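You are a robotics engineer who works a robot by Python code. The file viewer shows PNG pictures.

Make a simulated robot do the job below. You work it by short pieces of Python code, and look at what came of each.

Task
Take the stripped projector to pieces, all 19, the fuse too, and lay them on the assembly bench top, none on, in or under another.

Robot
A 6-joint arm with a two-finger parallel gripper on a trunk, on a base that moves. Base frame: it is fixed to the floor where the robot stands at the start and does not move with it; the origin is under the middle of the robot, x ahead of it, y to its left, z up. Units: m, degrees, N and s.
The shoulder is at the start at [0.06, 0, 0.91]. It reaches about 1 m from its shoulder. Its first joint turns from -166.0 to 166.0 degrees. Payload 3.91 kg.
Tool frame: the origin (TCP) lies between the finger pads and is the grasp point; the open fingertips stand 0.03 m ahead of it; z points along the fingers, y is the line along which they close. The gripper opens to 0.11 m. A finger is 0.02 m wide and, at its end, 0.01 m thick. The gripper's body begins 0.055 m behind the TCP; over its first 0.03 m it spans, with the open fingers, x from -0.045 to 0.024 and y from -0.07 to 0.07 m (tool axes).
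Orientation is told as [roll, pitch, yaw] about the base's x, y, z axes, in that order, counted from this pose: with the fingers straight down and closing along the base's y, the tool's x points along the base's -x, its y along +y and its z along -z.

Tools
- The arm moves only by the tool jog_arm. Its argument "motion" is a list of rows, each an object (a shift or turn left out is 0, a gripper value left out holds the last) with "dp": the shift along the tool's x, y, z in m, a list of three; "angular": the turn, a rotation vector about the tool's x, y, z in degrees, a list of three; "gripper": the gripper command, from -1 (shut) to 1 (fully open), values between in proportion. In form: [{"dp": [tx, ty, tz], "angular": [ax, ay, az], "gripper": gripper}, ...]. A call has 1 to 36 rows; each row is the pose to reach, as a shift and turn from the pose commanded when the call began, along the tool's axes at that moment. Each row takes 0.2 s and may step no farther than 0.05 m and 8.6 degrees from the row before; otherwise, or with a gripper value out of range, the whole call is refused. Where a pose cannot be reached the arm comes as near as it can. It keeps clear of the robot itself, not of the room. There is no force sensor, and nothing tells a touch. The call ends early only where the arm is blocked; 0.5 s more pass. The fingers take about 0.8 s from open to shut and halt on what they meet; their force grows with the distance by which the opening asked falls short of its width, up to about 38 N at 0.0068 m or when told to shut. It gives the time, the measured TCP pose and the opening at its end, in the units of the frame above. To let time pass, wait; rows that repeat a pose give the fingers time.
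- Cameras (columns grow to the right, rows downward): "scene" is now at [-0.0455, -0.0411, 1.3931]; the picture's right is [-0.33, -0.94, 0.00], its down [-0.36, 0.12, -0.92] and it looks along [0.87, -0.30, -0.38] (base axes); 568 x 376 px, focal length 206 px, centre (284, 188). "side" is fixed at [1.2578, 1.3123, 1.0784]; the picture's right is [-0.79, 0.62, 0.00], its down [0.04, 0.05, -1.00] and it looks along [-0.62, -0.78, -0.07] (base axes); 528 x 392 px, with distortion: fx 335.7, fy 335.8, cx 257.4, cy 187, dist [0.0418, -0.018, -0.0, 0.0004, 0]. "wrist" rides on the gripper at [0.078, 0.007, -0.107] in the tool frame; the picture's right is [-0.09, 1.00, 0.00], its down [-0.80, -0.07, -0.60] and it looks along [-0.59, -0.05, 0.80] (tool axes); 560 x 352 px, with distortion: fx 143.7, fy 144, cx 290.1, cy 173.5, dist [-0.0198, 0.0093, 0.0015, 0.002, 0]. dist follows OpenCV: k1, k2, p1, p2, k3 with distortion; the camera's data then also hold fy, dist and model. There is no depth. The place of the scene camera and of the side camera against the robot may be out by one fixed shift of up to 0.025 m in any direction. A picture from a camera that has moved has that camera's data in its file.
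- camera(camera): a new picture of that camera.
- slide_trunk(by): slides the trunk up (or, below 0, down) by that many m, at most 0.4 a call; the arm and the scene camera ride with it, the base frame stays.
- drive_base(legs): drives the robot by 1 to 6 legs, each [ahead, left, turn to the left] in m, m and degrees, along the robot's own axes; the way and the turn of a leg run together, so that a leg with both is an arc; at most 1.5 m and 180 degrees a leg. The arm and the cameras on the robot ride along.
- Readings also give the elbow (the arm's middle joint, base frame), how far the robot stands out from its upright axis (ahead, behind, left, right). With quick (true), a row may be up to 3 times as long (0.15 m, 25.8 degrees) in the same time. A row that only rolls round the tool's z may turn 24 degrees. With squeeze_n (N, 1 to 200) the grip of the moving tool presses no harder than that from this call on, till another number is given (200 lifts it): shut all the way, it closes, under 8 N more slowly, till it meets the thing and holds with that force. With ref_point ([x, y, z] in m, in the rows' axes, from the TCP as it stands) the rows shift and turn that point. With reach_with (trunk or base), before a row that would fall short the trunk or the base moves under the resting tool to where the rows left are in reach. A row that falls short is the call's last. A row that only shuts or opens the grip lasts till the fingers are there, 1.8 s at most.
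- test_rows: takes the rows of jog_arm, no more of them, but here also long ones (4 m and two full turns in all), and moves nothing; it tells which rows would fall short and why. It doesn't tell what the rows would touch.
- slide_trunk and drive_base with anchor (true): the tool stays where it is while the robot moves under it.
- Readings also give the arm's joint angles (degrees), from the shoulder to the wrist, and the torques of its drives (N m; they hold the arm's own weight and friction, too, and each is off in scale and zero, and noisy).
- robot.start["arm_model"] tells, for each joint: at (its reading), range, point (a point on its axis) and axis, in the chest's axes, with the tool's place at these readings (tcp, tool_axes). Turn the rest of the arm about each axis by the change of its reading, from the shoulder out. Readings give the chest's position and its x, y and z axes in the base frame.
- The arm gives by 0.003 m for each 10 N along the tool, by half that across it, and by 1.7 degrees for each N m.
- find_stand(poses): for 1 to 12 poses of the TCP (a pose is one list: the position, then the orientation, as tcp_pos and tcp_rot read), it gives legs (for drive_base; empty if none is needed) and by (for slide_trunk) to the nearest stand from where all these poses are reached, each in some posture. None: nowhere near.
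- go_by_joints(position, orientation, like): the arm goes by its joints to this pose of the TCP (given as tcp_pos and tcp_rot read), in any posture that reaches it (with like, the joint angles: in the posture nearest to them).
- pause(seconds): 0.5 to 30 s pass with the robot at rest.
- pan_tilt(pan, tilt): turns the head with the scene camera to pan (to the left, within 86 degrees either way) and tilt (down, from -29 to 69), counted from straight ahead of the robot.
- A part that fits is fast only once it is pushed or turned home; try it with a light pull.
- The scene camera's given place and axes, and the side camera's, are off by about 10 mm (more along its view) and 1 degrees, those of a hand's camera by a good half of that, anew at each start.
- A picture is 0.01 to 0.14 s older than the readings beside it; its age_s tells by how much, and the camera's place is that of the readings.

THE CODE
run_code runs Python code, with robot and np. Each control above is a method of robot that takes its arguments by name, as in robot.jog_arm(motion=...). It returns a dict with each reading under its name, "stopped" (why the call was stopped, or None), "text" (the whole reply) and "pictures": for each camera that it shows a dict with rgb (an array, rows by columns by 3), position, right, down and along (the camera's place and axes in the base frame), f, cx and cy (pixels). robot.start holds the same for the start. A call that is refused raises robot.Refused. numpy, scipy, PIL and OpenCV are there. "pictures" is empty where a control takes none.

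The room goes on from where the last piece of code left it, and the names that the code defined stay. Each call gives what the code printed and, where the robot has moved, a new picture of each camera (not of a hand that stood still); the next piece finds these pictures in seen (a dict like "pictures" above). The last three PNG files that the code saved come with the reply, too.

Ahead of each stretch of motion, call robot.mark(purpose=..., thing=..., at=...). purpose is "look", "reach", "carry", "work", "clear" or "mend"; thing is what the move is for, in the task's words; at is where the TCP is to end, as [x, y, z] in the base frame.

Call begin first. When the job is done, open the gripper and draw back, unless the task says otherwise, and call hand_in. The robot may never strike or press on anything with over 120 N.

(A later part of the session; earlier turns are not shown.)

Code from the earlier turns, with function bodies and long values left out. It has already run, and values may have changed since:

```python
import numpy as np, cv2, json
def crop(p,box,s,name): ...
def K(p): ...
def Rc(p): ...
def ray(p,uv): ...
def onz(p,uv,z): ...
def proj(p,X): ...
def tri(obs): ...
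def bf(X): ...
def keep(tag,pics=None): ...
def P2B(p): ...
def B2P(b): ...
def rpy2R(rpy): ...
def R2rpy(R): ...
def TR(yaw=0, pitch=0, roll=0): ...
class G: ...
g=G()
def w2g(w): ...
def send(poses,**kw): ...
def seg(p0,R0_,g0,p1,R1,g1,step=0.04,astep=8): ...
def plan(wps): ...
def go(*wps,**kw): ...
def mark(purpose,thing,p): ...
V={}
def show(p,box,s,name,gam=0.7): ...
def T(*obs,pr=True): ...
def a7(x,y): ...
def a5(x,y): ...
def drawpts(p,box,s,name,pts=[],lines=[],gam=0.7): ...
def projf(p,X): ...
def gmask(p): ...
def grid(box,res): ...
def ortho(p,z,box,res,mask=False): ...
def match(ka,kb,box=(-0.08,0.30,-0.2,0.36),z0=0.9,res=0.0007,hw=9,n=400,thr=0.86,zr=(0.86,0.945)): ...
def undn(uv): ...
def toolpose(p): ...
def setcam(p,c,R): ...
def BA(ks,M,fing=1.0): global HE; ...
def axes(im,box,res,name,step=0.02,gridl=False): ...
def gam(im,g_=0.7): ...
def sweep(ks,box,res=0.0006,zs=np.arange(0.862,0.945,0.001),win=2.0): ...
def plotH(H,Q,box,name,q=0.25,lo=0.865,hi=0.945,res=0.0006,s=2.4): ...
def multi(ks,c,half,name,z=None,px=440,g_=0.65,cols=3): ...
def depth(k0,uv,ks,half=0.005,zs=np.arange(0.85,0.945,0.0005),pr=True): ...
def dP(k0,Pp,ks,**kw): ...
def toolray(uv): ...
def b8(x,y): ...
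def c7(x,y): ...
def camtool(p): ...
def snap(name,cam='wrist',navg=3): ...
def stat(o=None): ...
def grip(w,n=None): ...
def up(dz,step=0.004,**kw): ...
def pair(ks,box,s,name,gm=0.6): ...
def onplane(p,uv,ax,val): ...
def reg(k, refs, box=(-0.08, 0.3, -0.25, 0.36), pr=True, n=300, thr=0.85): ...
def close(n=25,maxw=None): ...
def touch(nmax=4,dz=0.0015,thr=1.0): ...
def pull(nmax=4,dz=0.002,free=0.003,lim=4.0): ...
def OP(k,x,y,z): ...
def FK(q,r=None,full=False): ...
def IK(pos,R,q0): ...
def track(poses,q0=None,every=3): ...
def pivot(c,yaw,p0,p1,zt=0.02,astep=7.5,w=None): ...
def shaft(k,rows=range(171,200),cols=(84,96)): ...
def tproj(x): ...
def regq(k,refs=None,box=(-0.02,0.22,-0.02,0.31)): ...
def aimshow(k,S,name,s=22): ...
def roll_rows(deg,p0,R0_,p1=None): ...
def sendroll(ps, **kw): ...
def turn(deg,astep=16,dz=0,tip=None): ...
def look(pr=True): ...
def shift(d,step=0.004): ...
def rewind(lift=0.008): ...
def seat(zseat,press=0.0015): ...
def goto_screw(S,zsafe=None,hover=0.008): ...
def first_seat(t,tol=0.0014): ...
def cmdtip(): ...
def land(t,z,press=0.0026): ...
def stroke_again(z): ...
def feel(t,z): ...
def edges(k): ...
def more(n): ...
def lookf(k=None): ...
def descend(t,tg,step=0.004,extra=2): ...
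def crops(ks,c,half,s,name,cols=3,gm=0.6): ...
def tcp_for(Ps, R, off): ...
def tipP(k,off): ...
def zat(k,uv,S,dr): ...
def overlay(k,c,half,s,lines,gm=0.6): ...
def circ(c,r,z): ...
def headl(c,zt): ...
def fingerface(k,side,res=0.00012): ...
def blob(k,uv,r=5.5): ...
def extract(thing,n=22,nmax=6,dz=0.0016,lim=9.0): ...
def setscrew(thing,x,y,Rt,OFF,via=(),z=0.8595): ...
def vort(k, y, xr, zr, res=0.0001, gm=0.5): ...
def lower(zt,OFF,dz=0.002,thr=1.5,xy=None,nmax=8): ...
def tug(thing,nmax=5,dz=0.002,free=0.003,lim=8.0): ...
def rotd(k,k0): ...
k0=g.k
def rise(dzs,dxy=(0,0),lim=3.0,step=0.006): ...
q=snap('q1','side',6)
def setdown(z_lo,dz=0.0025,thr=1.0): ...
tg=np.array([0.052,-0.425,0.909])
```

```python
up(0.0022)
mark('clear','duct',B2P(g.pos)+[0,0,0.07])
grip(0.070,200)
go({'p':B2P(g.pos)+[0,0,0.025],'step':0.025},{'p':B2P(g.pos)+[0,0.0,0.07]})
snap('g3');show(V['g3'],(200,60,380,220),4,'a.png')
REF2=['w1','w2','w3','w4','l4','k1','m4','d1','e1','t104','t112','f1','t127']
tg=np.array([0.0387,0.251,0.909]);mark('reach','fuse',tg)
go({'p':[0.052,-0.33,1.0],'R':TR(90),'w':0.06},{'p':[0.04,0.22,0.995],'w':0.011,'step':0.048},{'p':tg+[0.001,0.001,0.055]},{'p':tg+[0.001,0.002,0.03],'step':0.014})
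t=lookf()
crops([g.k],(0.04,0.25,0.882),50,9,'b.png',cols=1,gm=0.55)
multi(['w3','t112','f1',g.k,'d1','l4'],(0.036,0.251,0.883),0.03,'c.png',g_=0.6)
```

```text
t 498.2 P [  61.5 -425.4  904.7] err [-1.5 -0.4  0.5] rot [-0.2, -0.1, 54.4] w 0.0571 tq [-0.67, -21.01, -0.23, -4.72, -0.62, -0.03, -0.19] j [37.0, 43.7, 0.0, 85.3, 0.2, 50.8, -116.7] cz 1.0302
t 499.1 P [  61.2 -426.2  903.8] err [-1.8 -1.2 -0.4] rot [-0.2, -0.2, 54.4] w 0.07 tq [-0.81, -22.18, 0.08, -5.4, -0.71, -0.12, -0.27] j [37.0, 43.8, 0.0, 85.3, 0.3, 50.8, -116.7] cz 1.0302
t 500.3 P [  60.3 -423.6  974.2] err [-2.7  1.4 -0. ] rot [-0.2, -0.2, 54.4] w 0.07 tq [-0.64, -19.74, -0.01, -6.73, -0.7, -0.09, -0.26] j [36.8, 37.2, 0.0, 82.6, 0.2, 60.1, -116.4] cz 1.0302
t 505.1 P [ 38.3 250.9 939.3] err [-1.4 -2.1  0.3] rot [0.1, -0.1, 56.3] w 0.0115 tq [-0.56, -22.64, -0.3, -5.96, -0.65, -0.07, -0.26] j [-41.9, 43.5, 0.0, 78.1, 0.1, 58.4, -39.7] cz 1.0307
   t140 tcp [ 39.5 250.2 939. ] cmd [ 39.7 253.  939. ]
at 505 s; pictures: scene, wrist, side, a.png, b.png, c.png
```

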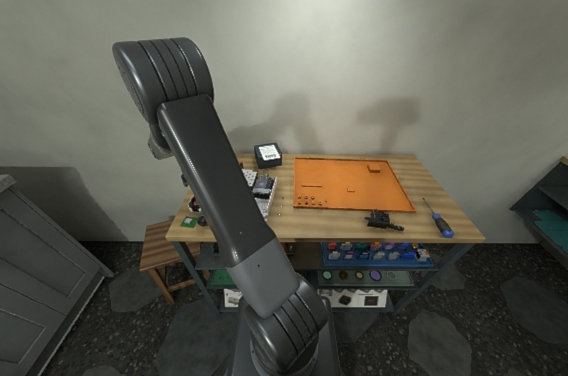

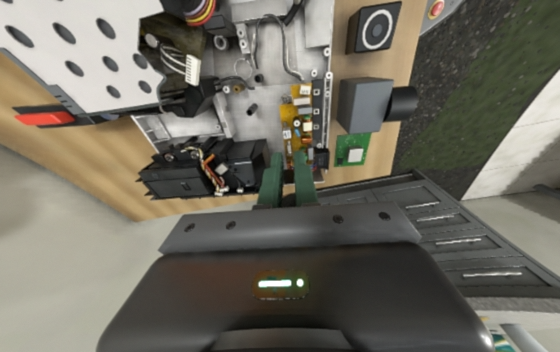

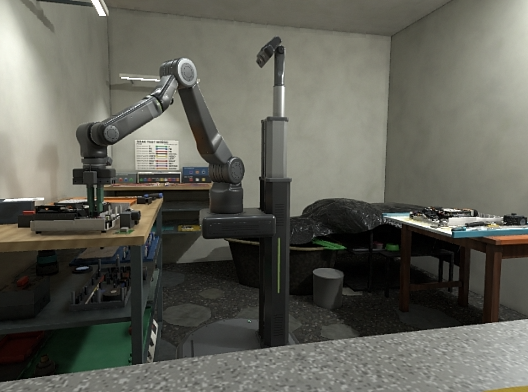

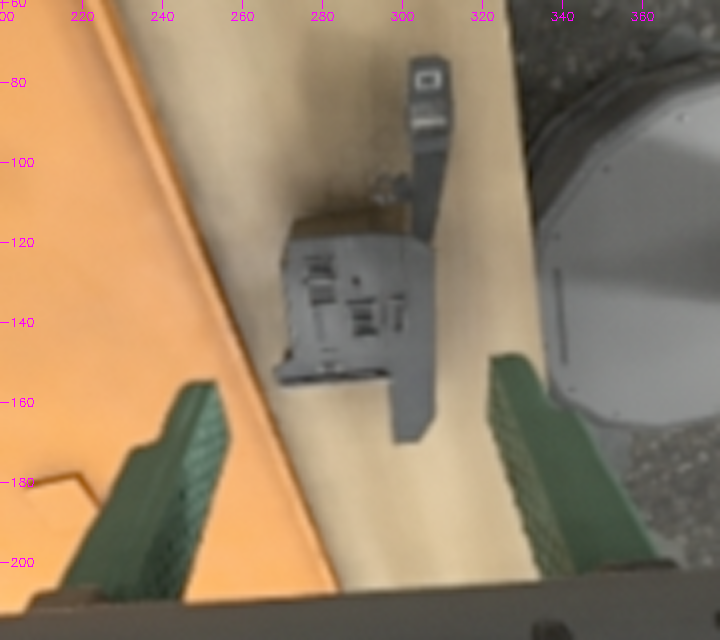

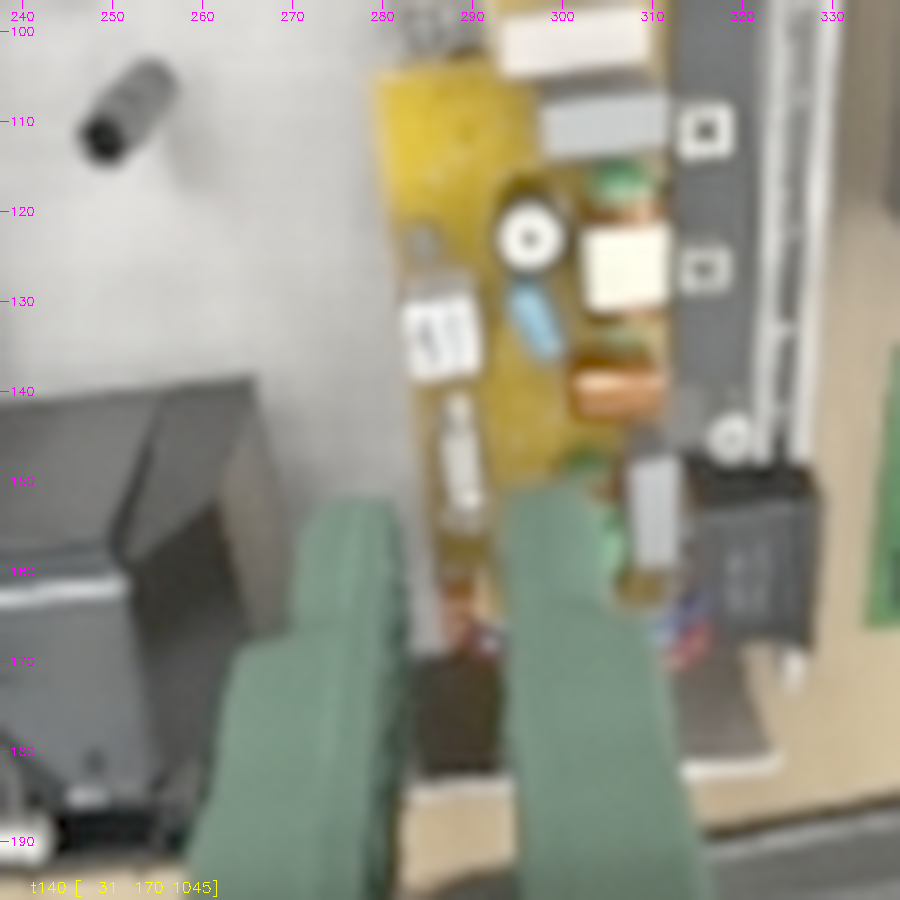

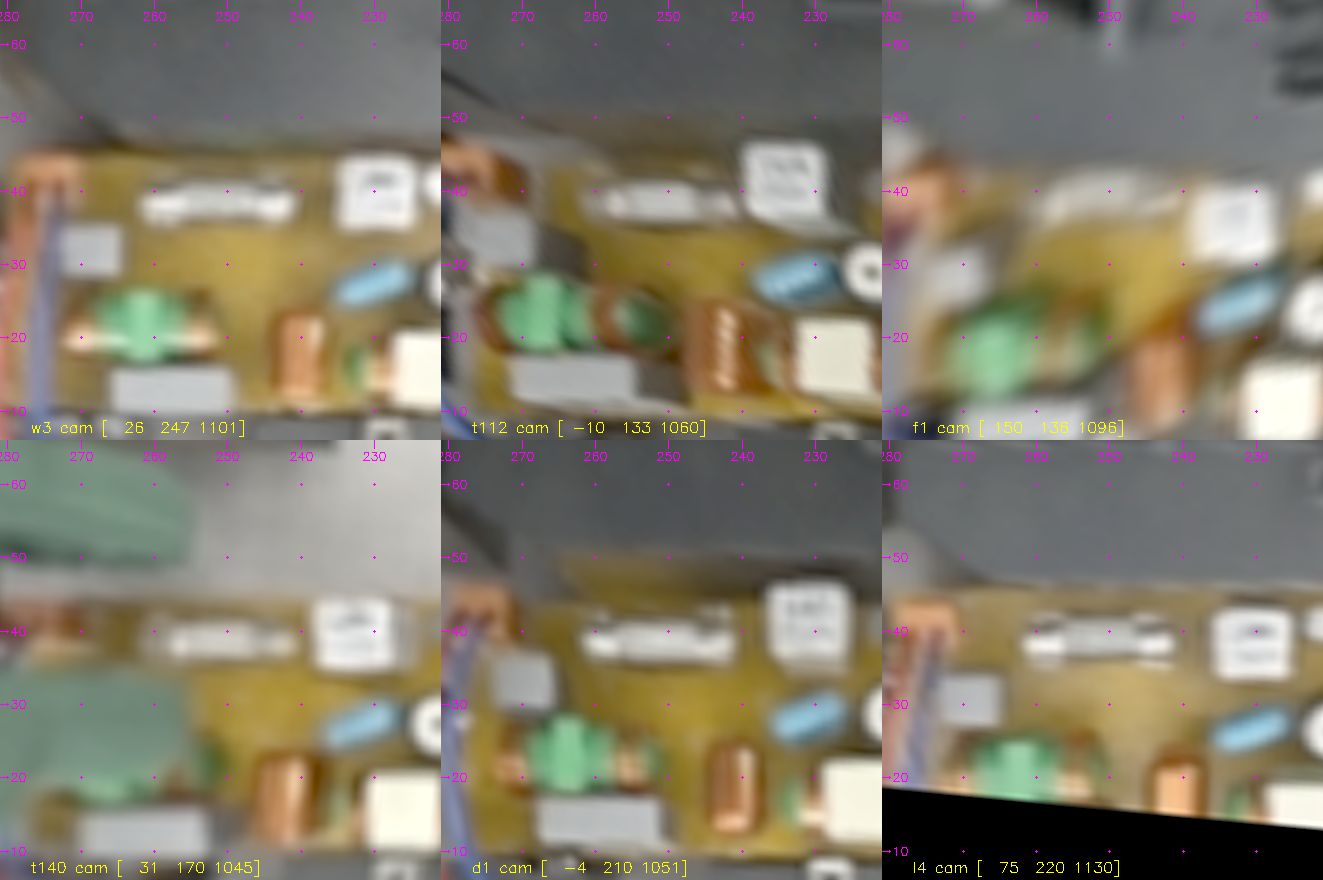

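```python
print(T(('t140',(265.3,138.7)),('g3',projf(V['g3'],P2B(np.array([0.06,0.24,0.87])))),pr=False) if False else '', onplane(V['t140'],(265.3,138.7),2,0.866),onplane(V['t140'],(250,160),2,0.915))
Rt=TR(90,0,15);OFF=(0,0.0006,0.027);FU=np.array([0.0389,0.2472,0.8828]);ax=B2P(P2B(np.zeros(3))+Rt[:,2])-B2P(P2B(np.zeros(3)));print(ax)
err=B2P(camtool(V[g.k])[0])-B2P(g.pos)
tg=tcp_for(FU-ax*0.016,Rt,OFF)-err*[1,0.8,0]
go({'p':tg,'R':Rt,'w':0.008,'step':0.008,'astep':6})
t=lookf();tp=tipP(g.k,OFF);print('off axis',((tp-FU)-ax*np.dot(tp-FU,ax))*1000,'along',np.dot(tp-FU,ax)*1000)
crops([g.k],(0.04,0.25,0.882),36,12,'b.png',cols=1,gm=0.55)
```

```text
[0.069  0.2428 0.866 ] [0.0792 0.2446 0.915 ]
[-0.2588  0.     -0.9659]
t 506.3 P [ 49.  248.2 925.4] err [-1.8 -1.2  1.2] rot [15.1, 0.1, 56.3] w 0.0081 tq [-0.57, -24.39, -0.17, -6.83, -0.63, 0.19, -0.16] j [-36.8, 49.8, 0.0, 67.7, 11.0, 73.5, -48.8] cz 1.0307
   t141 tcp [ 50.2 247.6 924.8] cmd [ 50.8 249.4 924.2]
off axis [-0.5324  0.3397  0.1426] along -16.502397925497682
at 506 s; pictures: scene, wrist, side, b.png
```

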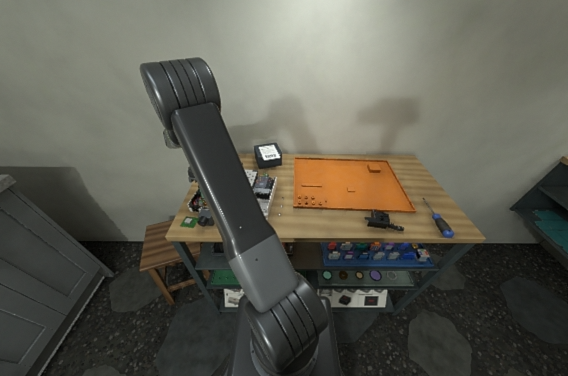

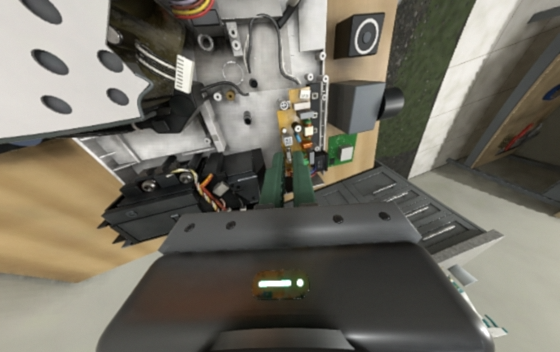

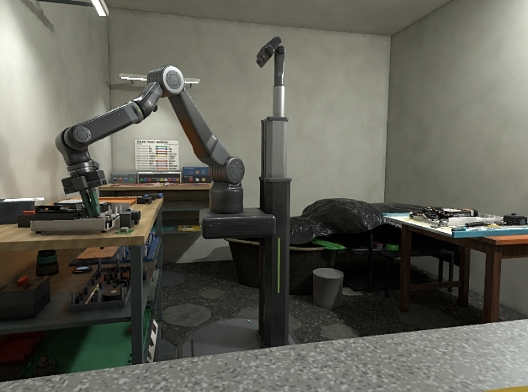

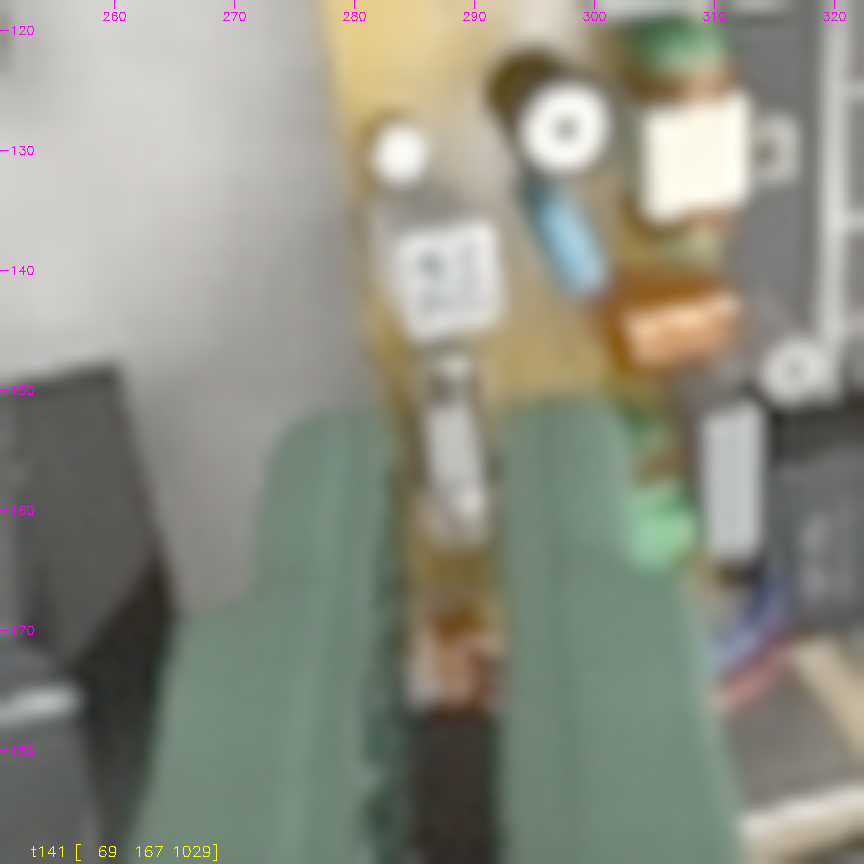

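```python
def advance(X,OFF,ax,als,thr=1.1,gain=0.7):
    q0=np.array(g.r['joint torques'])
    for al in als:
        tp=tipP(g.k,OFF);e_=tp-X;a_=np.dot(e_,ax);lat=e_-ax*a_
        d=ax*(al-a_)-np.clip(lat*gain,-0.0012,0.0012)
        if np.dot(d,ax)>0.006: d=d
        shift(d,step=0.004);lookf()
        tp=tipP(g.k,OFF);e_=tp-X;a_=np.dot(e_,ax);print('   lat',((e_-ax*a_)*1000).round(1),'along',round(a_*1000,1))
        q=np.array(g.r['joint torques'])
        if q[3]-q0[3]>thr and q[1]-q0[1]>thr and a_<al-0.0005: print('   contact');return False
    return True
advance(FU,OFF,ax,[-0.008,-0.0045,-0.002,0.0])
crops([g.k],(0.04,0.25,0.882),36,12,'b.png',cols=1,gm=0.55)
```

```text
t 507.3 P [ 47.2 248.6 915.5] err [-1.7 -0.6 -0.4] rot [15.1, 0.2, 56.3] w 0.0081 tq [-0.78, -25.25, -0.03, -6.71, -0.56, 0.16, -0.26] j [-37.0, 50.5, 0.0, 68.2, 11.1, 72.4, -48.9] cz 1.0307
   t142 tcp [ 48.9 247.9 915.4] cmd [ 49.  249.2 915.9]
   lat [ 0.5  0.7 -0.1] along -7.1
t 507.8 P [ 46.5 248.4 912.9] err [-1.5 -0.3 -0.6] rot [15.0, 0.1, 56.3] w 0.0081 tq [-0.88, -24.84, -0.03, -6.36, -0.51, 0.3, -0.22] j [-37.0, 50.5, 0.0, 68.6, 11.1, 71.8, -49.0] cz 1.0307
   t143 tcp [ 47.5 247.1 913. ] cmd [ 47.9 248.7 913.5]
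   lat [-0.1 -0.1  0. ] along -4.4
t 508.3 P [ 47.2 247.6 911.2] err [-0.2 -1.2  0.1] rot [15.0, 0.1, 56.3] w 0.008 tq [-0.57, -22.27, -0.15, -5.61, -0.31, 0.21, -0.31] j [-37.0, 50.6, 0.0, 68.6, 11.1, 71.7, -49.0] cz 1.0308
   t144 tcp [ 47.7 247.1 911.6] cmd [ 47.4 248.8 911.1]
   lat [ 0.4 -0.1 -0.1] along -3.1
   contact
at 508 s; pictures: scene, wrist, side, b.png
```

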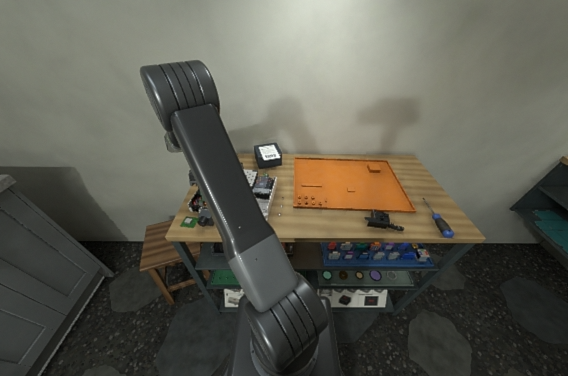

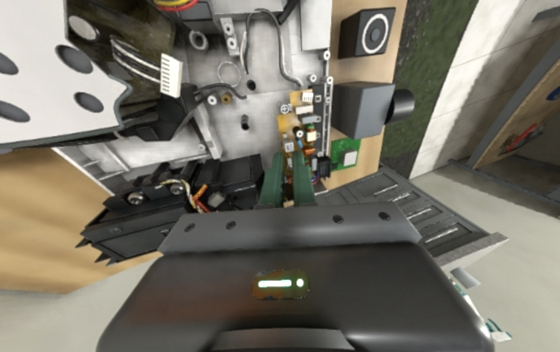

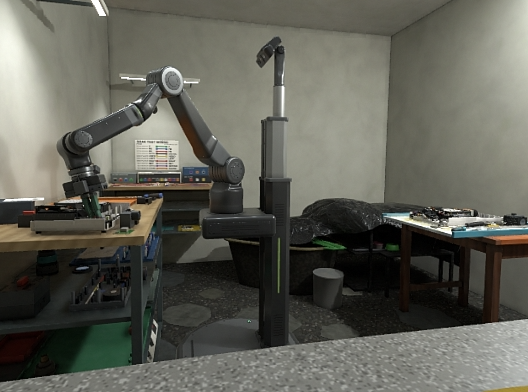

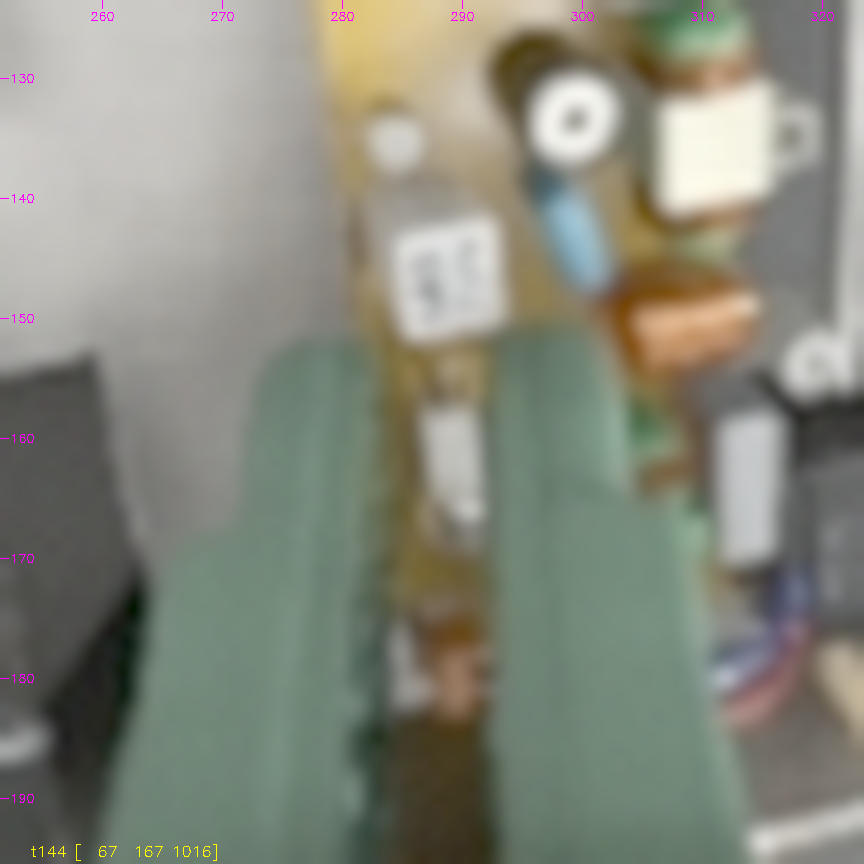

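```python
Rt=TR(90,0,15)@(TR(90).T@TR(90,-15));OFF=(0.010,0.0008,0.0295);FU=np.array([0.0389,0.2394,0.8828])+ax*0.0033
err=np.array([-0.0003,-0.0016,-0.0004])
tg=tcp_for(FU-ax*0.0065,Rt,OFF)-err
go({'p':B2P(g.pos)-ax*0.004},{'p':tg,'R':Rt,'astep':5.5})
t=lookf();tp=tipP(g.k,OFF);print('off axis',((tp-FU)-ax*np.dot(tp-FU,ax))*1000,'along',np.dot(tp-FU,ax)*1000)
advance(FU,OFF,ax,[-0.0035,-0.0015,0.0])
crops([g.k],(0.04,0.25,0.882),36,12,'b.png',cols=1,gm=0.55)
```

```text
t 509.5 P [ 47.4 240.2 915.6] err [-1.4 -2.9 -0.5] rot [15.5, -14.7, 52.4] w 0.0083 tq [-0.83, -23.44, -0.27, -6.41, -0.21, 0.02, -0.19] j [-32.2, 46.8, 0.0, 74.5, 24.1, 61.8, -59.3] cz 1.0307
   t145 tcp [ 48.7 240.4 915.5] cmd [ 48.8 243.  916.1]
off axis [ 0.1497 -0.8606 -0.0401] along -6.294837171461194
t 510.0 P [ 47.7 242.9 913. ] err [-0.3 -0.8 -0.4] rot [15.5, -14.6, 52.4] w 0.0082 tq [-1.43, -23.1, -0.03, -6.47, -0.07, 0.06, -0.22] j [-32.3, 47.1, 0.0, 74.5, 24.0, 61.7, -59.3] cz 1.0307
   t146 tcp [ 48.2 241.7 912.8] cmd [ 48.  243.6 913.4]
   lat [ 0.4  0.4 -0.1] along -3.6
t 510.5 P [ 47.4 242.9 912.8] err [ 0.2 -0.5  1.3] rot [15.4, -14.7, 52.4] w 0.0081 tq [-1.35, -21.33, 0.02, -3.8, -0.09, 0.33, -0.29] j [-32.4, 47.1, 0.0, 74.6, 24.1, 61.4, -59.3] cz 1.0308
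   t147 tcp [ 47.9 241.9 912.6] cmd [ 47.2 243.4 911.5]
   lat [ 0.3  0.6 -0.1] along -3.4
   contact
at 511 s; pictures: scene, wrist, side, b.png
```

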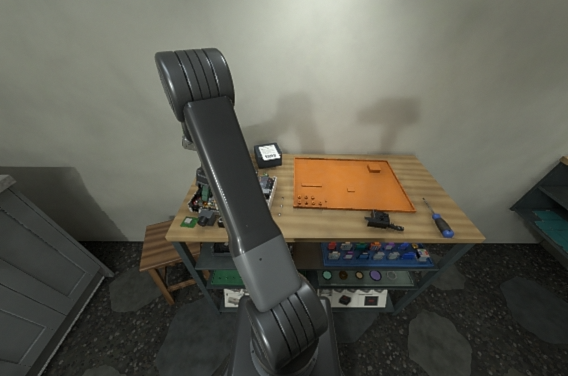

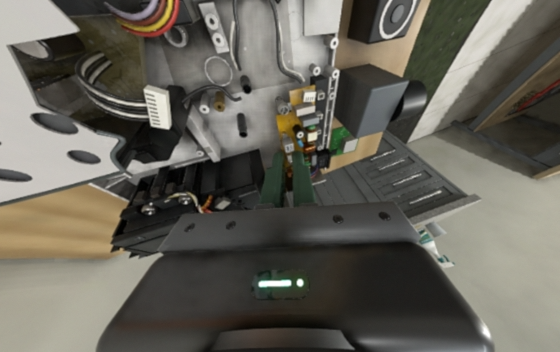

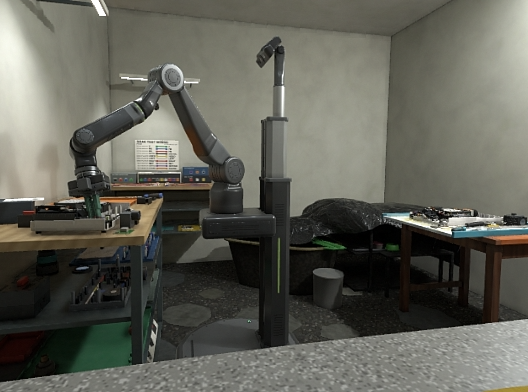

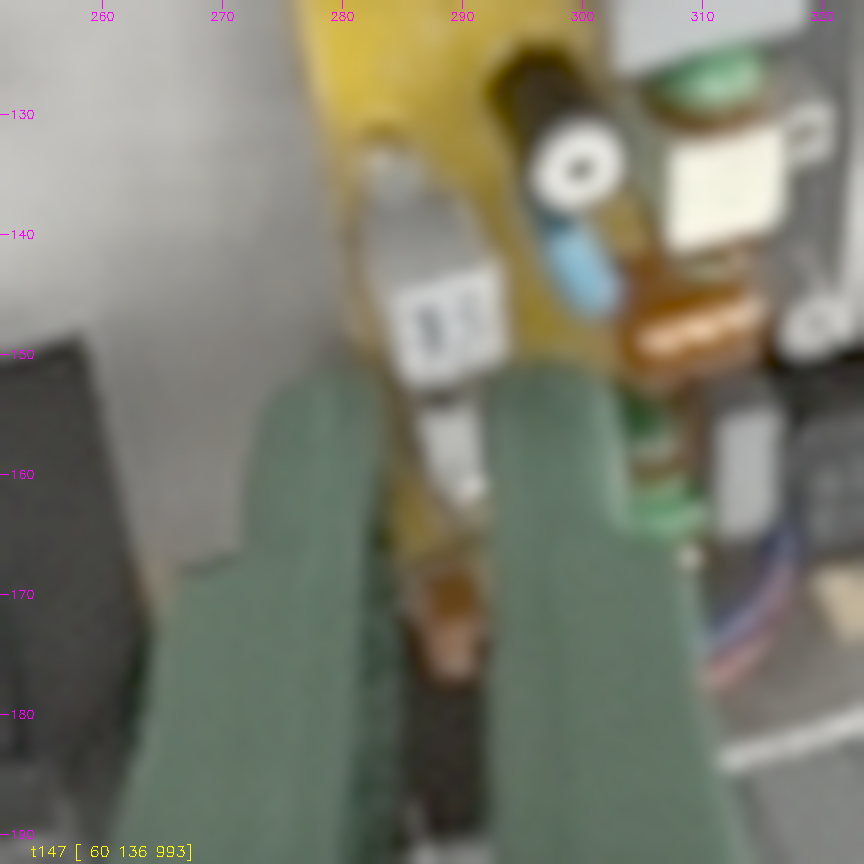

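```python
Rt=TR(90,0,15)@(TR(90).T@TR(90,35));OFF=(-0.010,0.0006,0.0295);FU=np.array([0.0389,0.2526,0.8828])+ax*0.0023
tg=tcp_for(FU-ax*0.014,Rt,OFF)-np.array([-0.0003,-0.0016,-0.0004])
print(tg,IK(P2B(tg),Rt,g.r['joint angles']))
b0=B2P(g.pos)
go({'p':b0-ax*0.014,'step':0.008},{'p':(b0-ax*0.014+tg)/2+[0,0,0.006],'R':TR(90,0,15)@(TR(90).T@TR(90,10))},{'p':tg,'R':Rt})
stat(send([(g.pos,g.R,g.grip)]))
t=lookf();tp=tipP(g.k,OFF);print('off axis',((tp-FU)-ax*np.dot(tp-FU,ax))*1000,'along',np.dot(tp-FU,ax)*1000)
crops([g.k],(0.04,0.25,0.882),30,14,'b.png',cols=1,gm=0.7)
multi([g.k,'t141','l4'],(0.038,0.251,0.883),0.018,'c.png',g_=0.8)
```

```text
[0.0505 0.2629 0.9232] (array([-45.2268,  63.3578,   0.    ,  50.8816,  -9.953 , 102.195 , -39.9846]), np.float64(2.1938006966593093e-10))
t 513.0 P [ 49.  260.8 923.2] err [-1.6 -2.2 -0. ] rot [18.0, 33.6, 66.4] w 0.0082 tq [-0.52, -28.6, -0.2, -6.34, -0.97, 0.57, -0.29] j [-45.2, 62.6, 0.0, 52.0, -9.8, 101.6, -39.7] cz 1.0307
t 513.2 P [ 49.1 260.7 923.1] err [-1.4 -2.2 -0.1] rot [18.0, 33.6, 66.4] w 0.0082 tq [-0.76, -27.81, -0.12, -6.89, -0.89, 0.6, -0.29] j [-45.2, 62.6, 0.0, 52.0, -9.8, 101.6, -39.7] cz 1.0307
   t148 tcp [ 50.3 260.7 922.9] cmd [ 50.5 262.9 923.2]
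off axis [ 0.0179 -0.5324 -0.0048] along -14.10223912228442
at 513 s; pictures: scene, wrist, side, b.png, c.png
```

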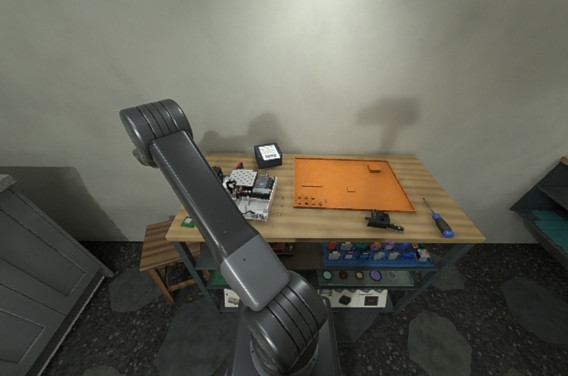

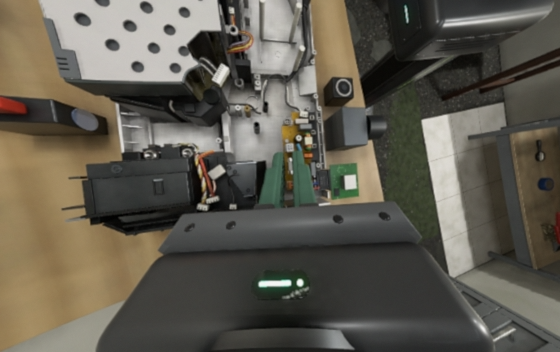

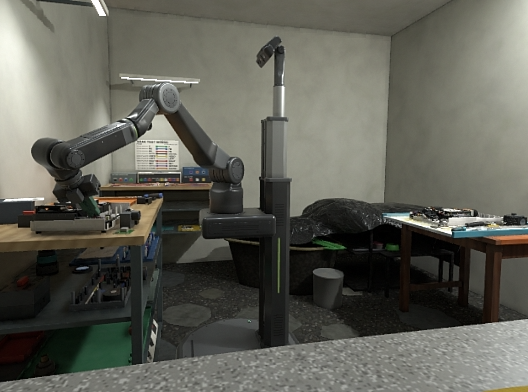

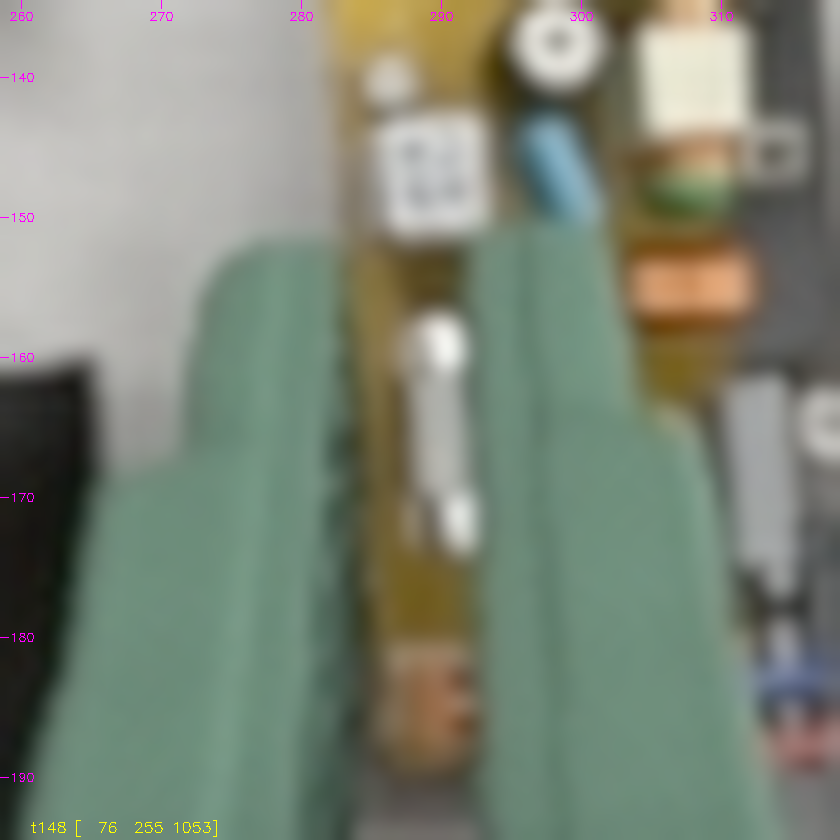

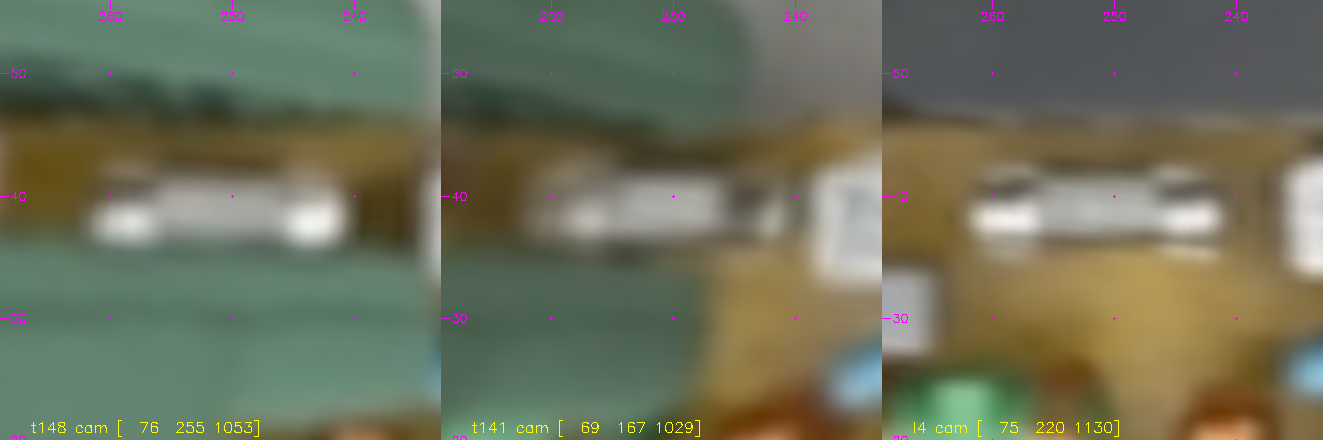

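```python
advance(FU,OFF,ax,[-0.0075,-0.004,-0.002,0.0,0.0012])
crops([g.k],(0.04,0.25,0.882),30,14,'b.png',cols=1,gm=0.7)
```

```text
t 514.0 P [ 47.9 262.  915.2] err [-0.9 -1.3 -1.7] rot [18.0, 33.6, 66.4] w 0.0082 tq [-0.28, -27.92, -0.22, -6.52, -0.99, 0.72, -0.27] j [-45.4, 63.1, 0.0, 52.2, -9.7, 100.9, -39.5] cz 1.0307
   t149 tcp [ 48.9 261.7 915.4] cmd [ 48.8 263.3 916.9]
   lat [ 0.6  0.4 -0.2] along -6.5
t 514.4 P [ 45.7 262.1 913.5] err [-2.1 -0.9 -1.1] rot [18.0, 33.4, 66.4] w 0.0082 tq [-0.44, -27.99, -0.18, -6.27, -0.89, 0.63, -0.26] j [-45.4, 63.2, 0.0, 52.5, -9.7, 100.6, -39.4] cz 1.0307
   t150 tcp [ 48.1 261.6 913.6] cmd [ 47.8 263.  914.6]
   lat [ 0.3  0.4 -0.1] along -4.5
t 515.0 P [ 46.1 260.9 911.4] err [-0.8 -1.8 -0.8] rot [18.0, 33.6, 66.3] w 0.0082 tq [-0.74, -28.09, -0.03, -6.04, -0.81, 0.54, -0.22] j [-45.4, 63.3, 0.0, 52.7, -9.6, 100.3, -39.3] cz 1.0307
   t151 tcp [ 47.6 260.9 911. ] cmd [ 46.9 262.7 912.2]
   lat [ 0.5 -0.3 -0.1] along -1.9
t 515.4 P [ 45.6 260.8 911.2] err [-0.5 -2.1  0.7] rot [18.0, 33.5, 66.3] w 0.0081 tq [-1.51, -27.13, -0.23, -5.42, -0.38, 0.67, -0.23] j [-45.5, 63.2, 0.0, 52.9, -9.6, 100.1, -39.2] cz 1.0308
   t152 tcp [ 47.  260.8 910.7] cmd [ 46.1 262.9 910.5]
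   lat [ 0.1 -0.5 -0. ] along -1.4
t 516.0 P [ 45.2 260.7 908.4] err [-0.1 -2.6  0.4] rot [18.0, 33.6, 66.5] w 0.0079 tq [-2.58, -26.39, -0.03, -5.34, 0.08, 0.35, -0.2] j [-45.6, 63.4, 0.0, 52.8, -9.7, 100.1, -39.1] cz 1.0307
   t153 tcp [ 46.8 261.2 908.9] cmd [ 45.4 263.3 908. ]
   lat [ 0.4 -0.  -0.1] along 0.3
   contact
at 516 s; pictures: scene, wrist, side, b.png
```

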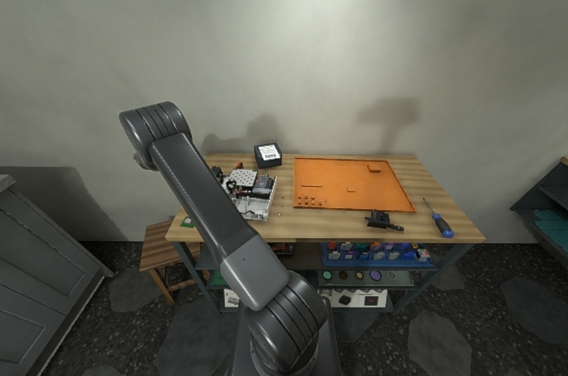

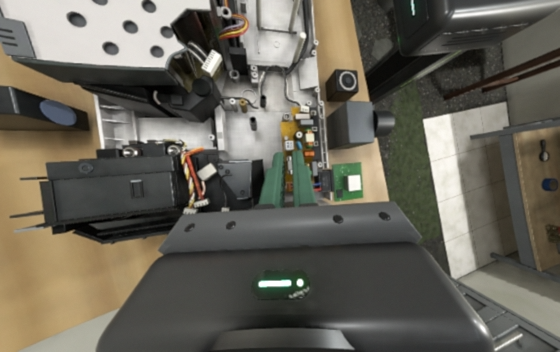

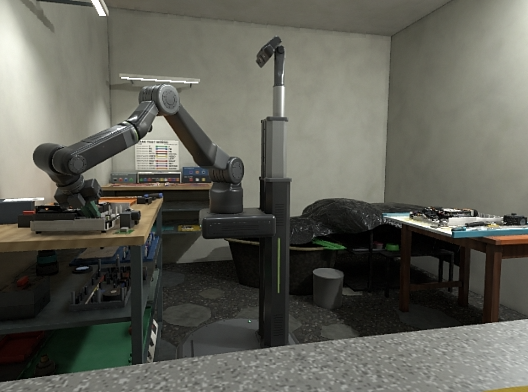

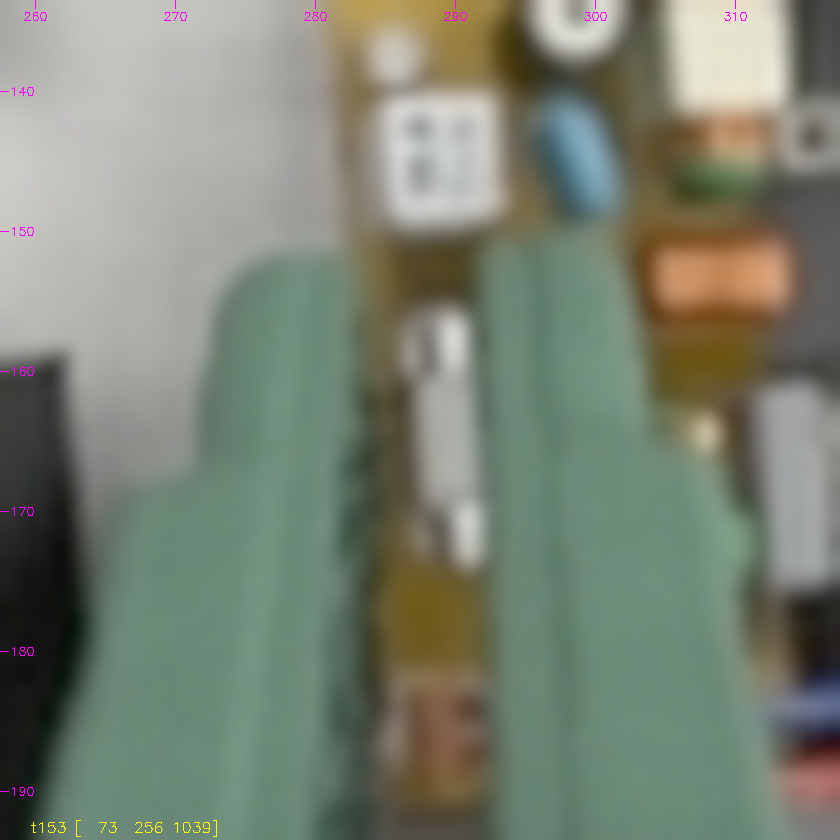

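```python
grip(0.0018,18)
if g.r['grip_width']>0.0065: stat(send([(g.pos,g.R,g.grip)]*2))
t=lookf();k0=g.k
if g.r['grip_width']>0.003:
    mark('work','fuse',B2P(g.pos)+[0.002,0,0.012])
    z0=g.r['tcp_pos'][2];q0=g.r['joint torques'][1]
    for i in range(6):
        shift([0.0005,0,0.002])
        if g.r['grip_width']<0.003 or g.r['tcp_pos'][2]-z0>0.003 or q0-g.r['joint torques'][1]>12: break
t=lookf()
pair([k0,g.k],(265,135,315,190),12,'a.png',0.7)
```

```text
t 521.1 P [ 45.1 260.7 908.5] err [-0.3 -2.6  0.5] rot [17.7, 33.8, 66.3] w 0.0047 tq [-2.29, -26.48, -0.14, -5.22, 0.26, 0.81, -0.32] j [-45.6, 63.4, 0.0, 52.9, -9.9, 100.0, -39.0] cz 1.0306
   t154 tcp [ 46.8 261.4 909.1] cmd [ 45.4 263.3 908. ]
t 521.6 P [ 45.1 260.7 908.9] err [-0.7 -2.5 -1.1] rot [17.7, 33.8, 66.3] w 0.0043 tq [-1.83, -27.52, -0.23, -4.86, 0.08, 1.04, -0.38] j [-45.6, 63.3, 0.0, 53.0, -9.9, 100.0, -39.0] cz 1.0306
t 523.2 P [ 45.  260.9 910.4] err [-1.4 -2.4 -1.6] rot [18.3, 33.8, 66.8] w 0.0032 tq [-0.52, -29.97, -0.08, -6.96, -1.19, 1.27, -0.29] j [-45.5, 63.2, 0.0, 52.8, -9.6, 100.5, -39.4] cz 1.0306
t 524.4 P [ 44.  262.1 914.2] err [-2.8 -1.2  0.2] rot [18.4, 33.9, 66.8] w 0.0032 tq [-1.78, -27.56, -0.11, -6.66, -0.69, 0.5, -0.25] j [-45.6, 63.3, 0.0, 52.4, -9.7, 101.0, -39.4] cz 1.0306
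   t155 tcp [ 46.5 261.6 913.4] cmd [ 46.9 263.3 914. ]
at 524 s; pictures: scene, wrist, side, a.png
```

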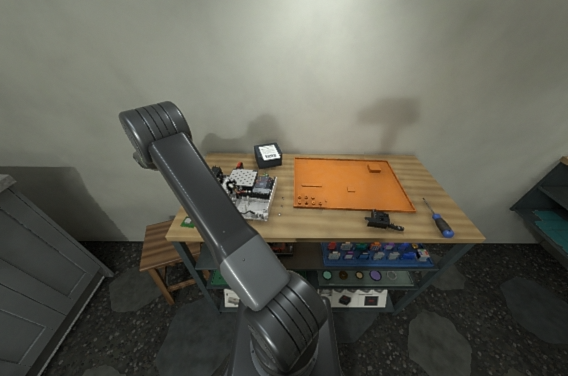

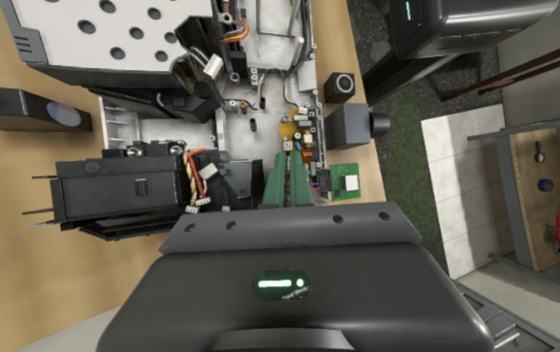

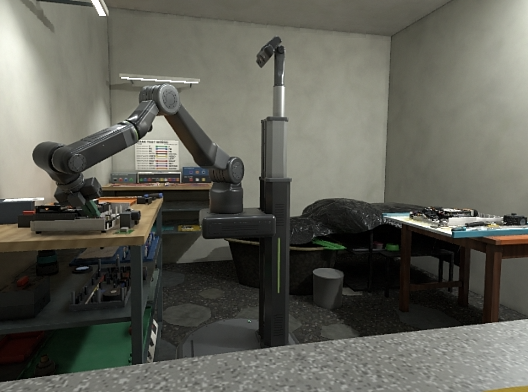

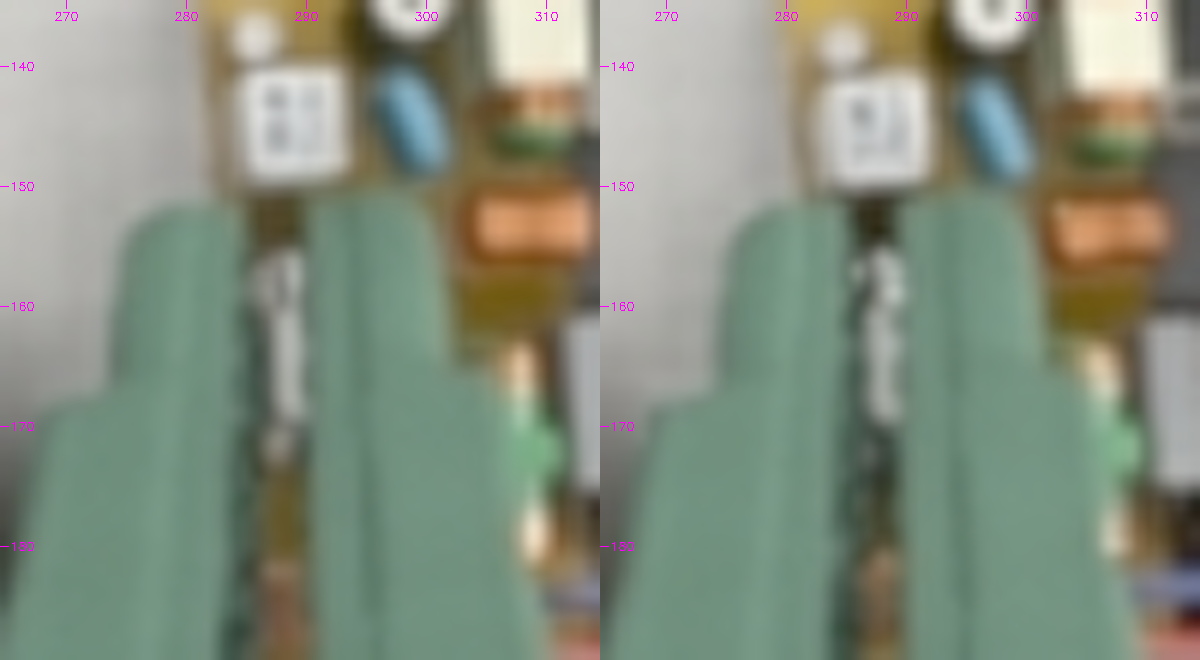

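```python
shift([0.006,0,0.010],step=0.005)
t=lookf()
pair(['t155',g.k],(265,135,315,190),12,'a.png',0.7)
multi([g.k,'t148','t153'],(0.038,0.251,0.883),0.018,'c.png',g_=0.8)
```

```text
t 525.4 P [ 51.8 264.1 921.9] err [-1.   0.8 -2.1] rot [18.3, 33.9, 66.7] w 0.0032 tq [-1.15, -28.71, -0.15, -6.59, -0.9, 0.73, -0.19] j [-45.1, 63.1, 0.0, 51.1, -9.9, 102.4, -40.1] cz 1.0306
   t156 tcp [ 52.9 262.  923. ] cmd [ 52.9 263.3 924. ]
at 525 s; pictures: scene, wrist, side, a.png, c.png
```

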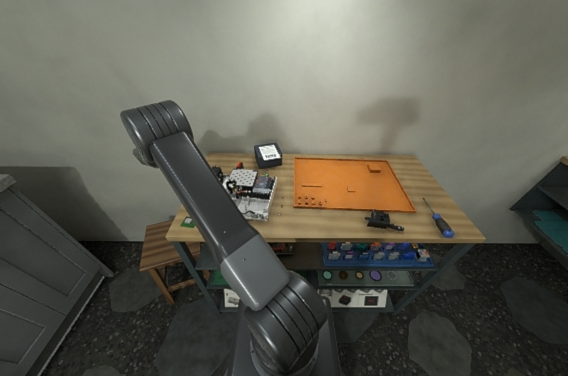

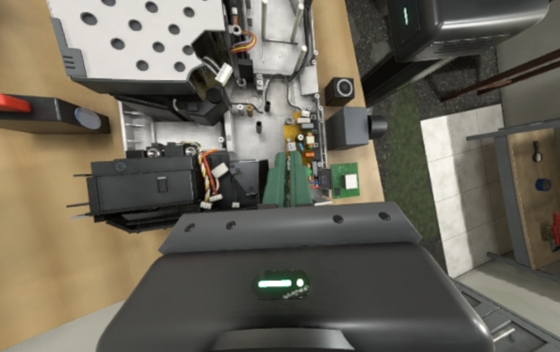

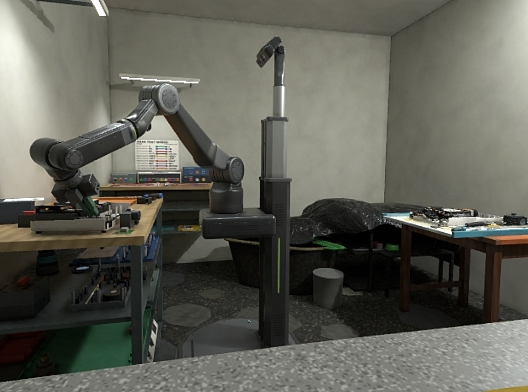

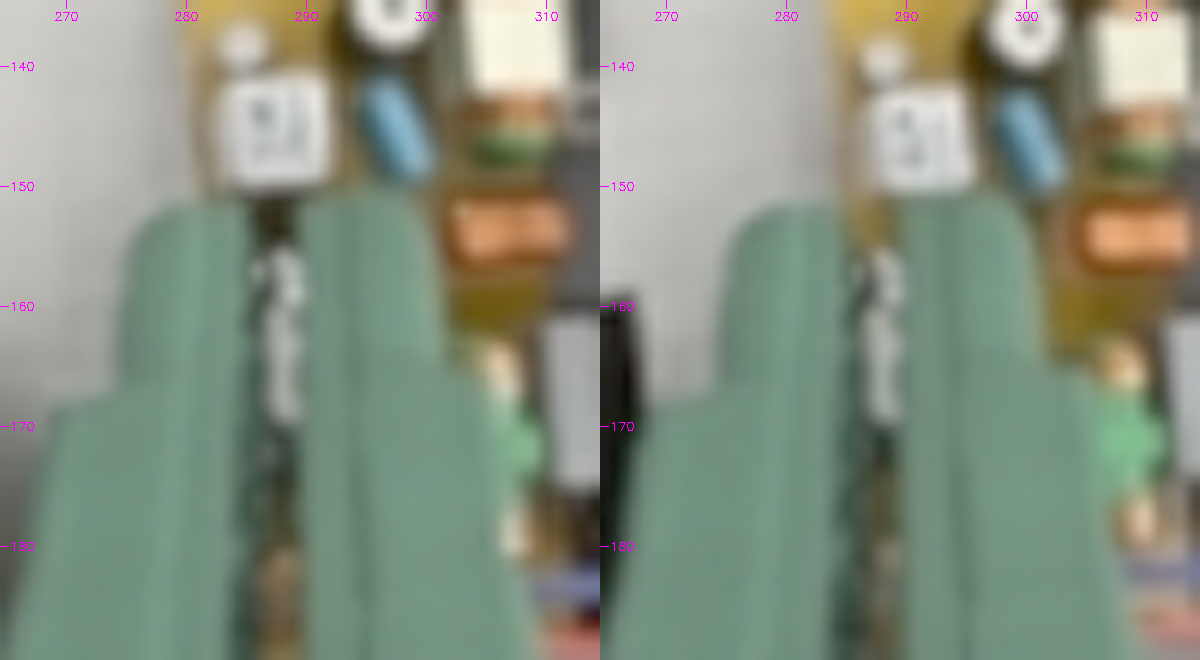

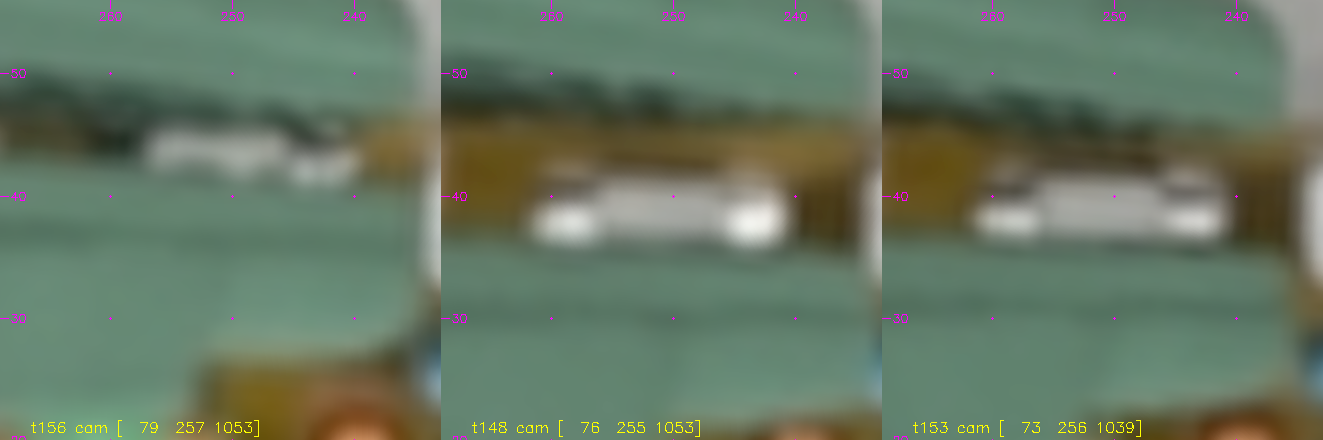

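```python
Rt=TR(0,35);OFF=(-0.010,0,0.0295)
tg=tcp_for((-0.013,-0.080,0.8545),Rt,OFF);print(tg,IK(P2B(tg),Rt,g.r['joint angles']))
mark('carry','fuse',tg-[0,0,0.002])
b0=B2P(g.pos)
go({'p':b0+[0.004,0,0.025],'step':0.013},{'p':[0.05,0.23,0.995],'R':TR(80,35)},{'p':[0.005,-0.06,0.985],'R':TR(8,35)},{'p':tg+[0,0,0.05],'R':Rt},{'p':tg+[0,0,0.014],'step':0.02},{'p':tg+[0,0,0.004],'step':0.007},{'p':tg,'step':0.004})
snap('u1');show(V['u1'],(250,125,330,195),10,'a.png')
```

```text
[-0.0043 -0.08    0.8844] (array([-4.7761, 46.4269,  0.    , 92.79  ,  7.8315, 75.1982,  8.8637]), np.float64(1.534196381047792e-09))
t 530.0 P [ -5.8 -82.5 883.6] err [-1.5 -2.5 -0.8] rot [-0.4, 35.0, -33.6] w 0.0032 tq [-0.27, -20.79, 0.13, -3.4, -0.42, 0.52, -0.27] j [-4.8, 46.0, 0.0, 93.4, 7.5, 74.9, 8.9] cz 1.0296
at 530 s; pictures: scene, wrist, side, a.png
```

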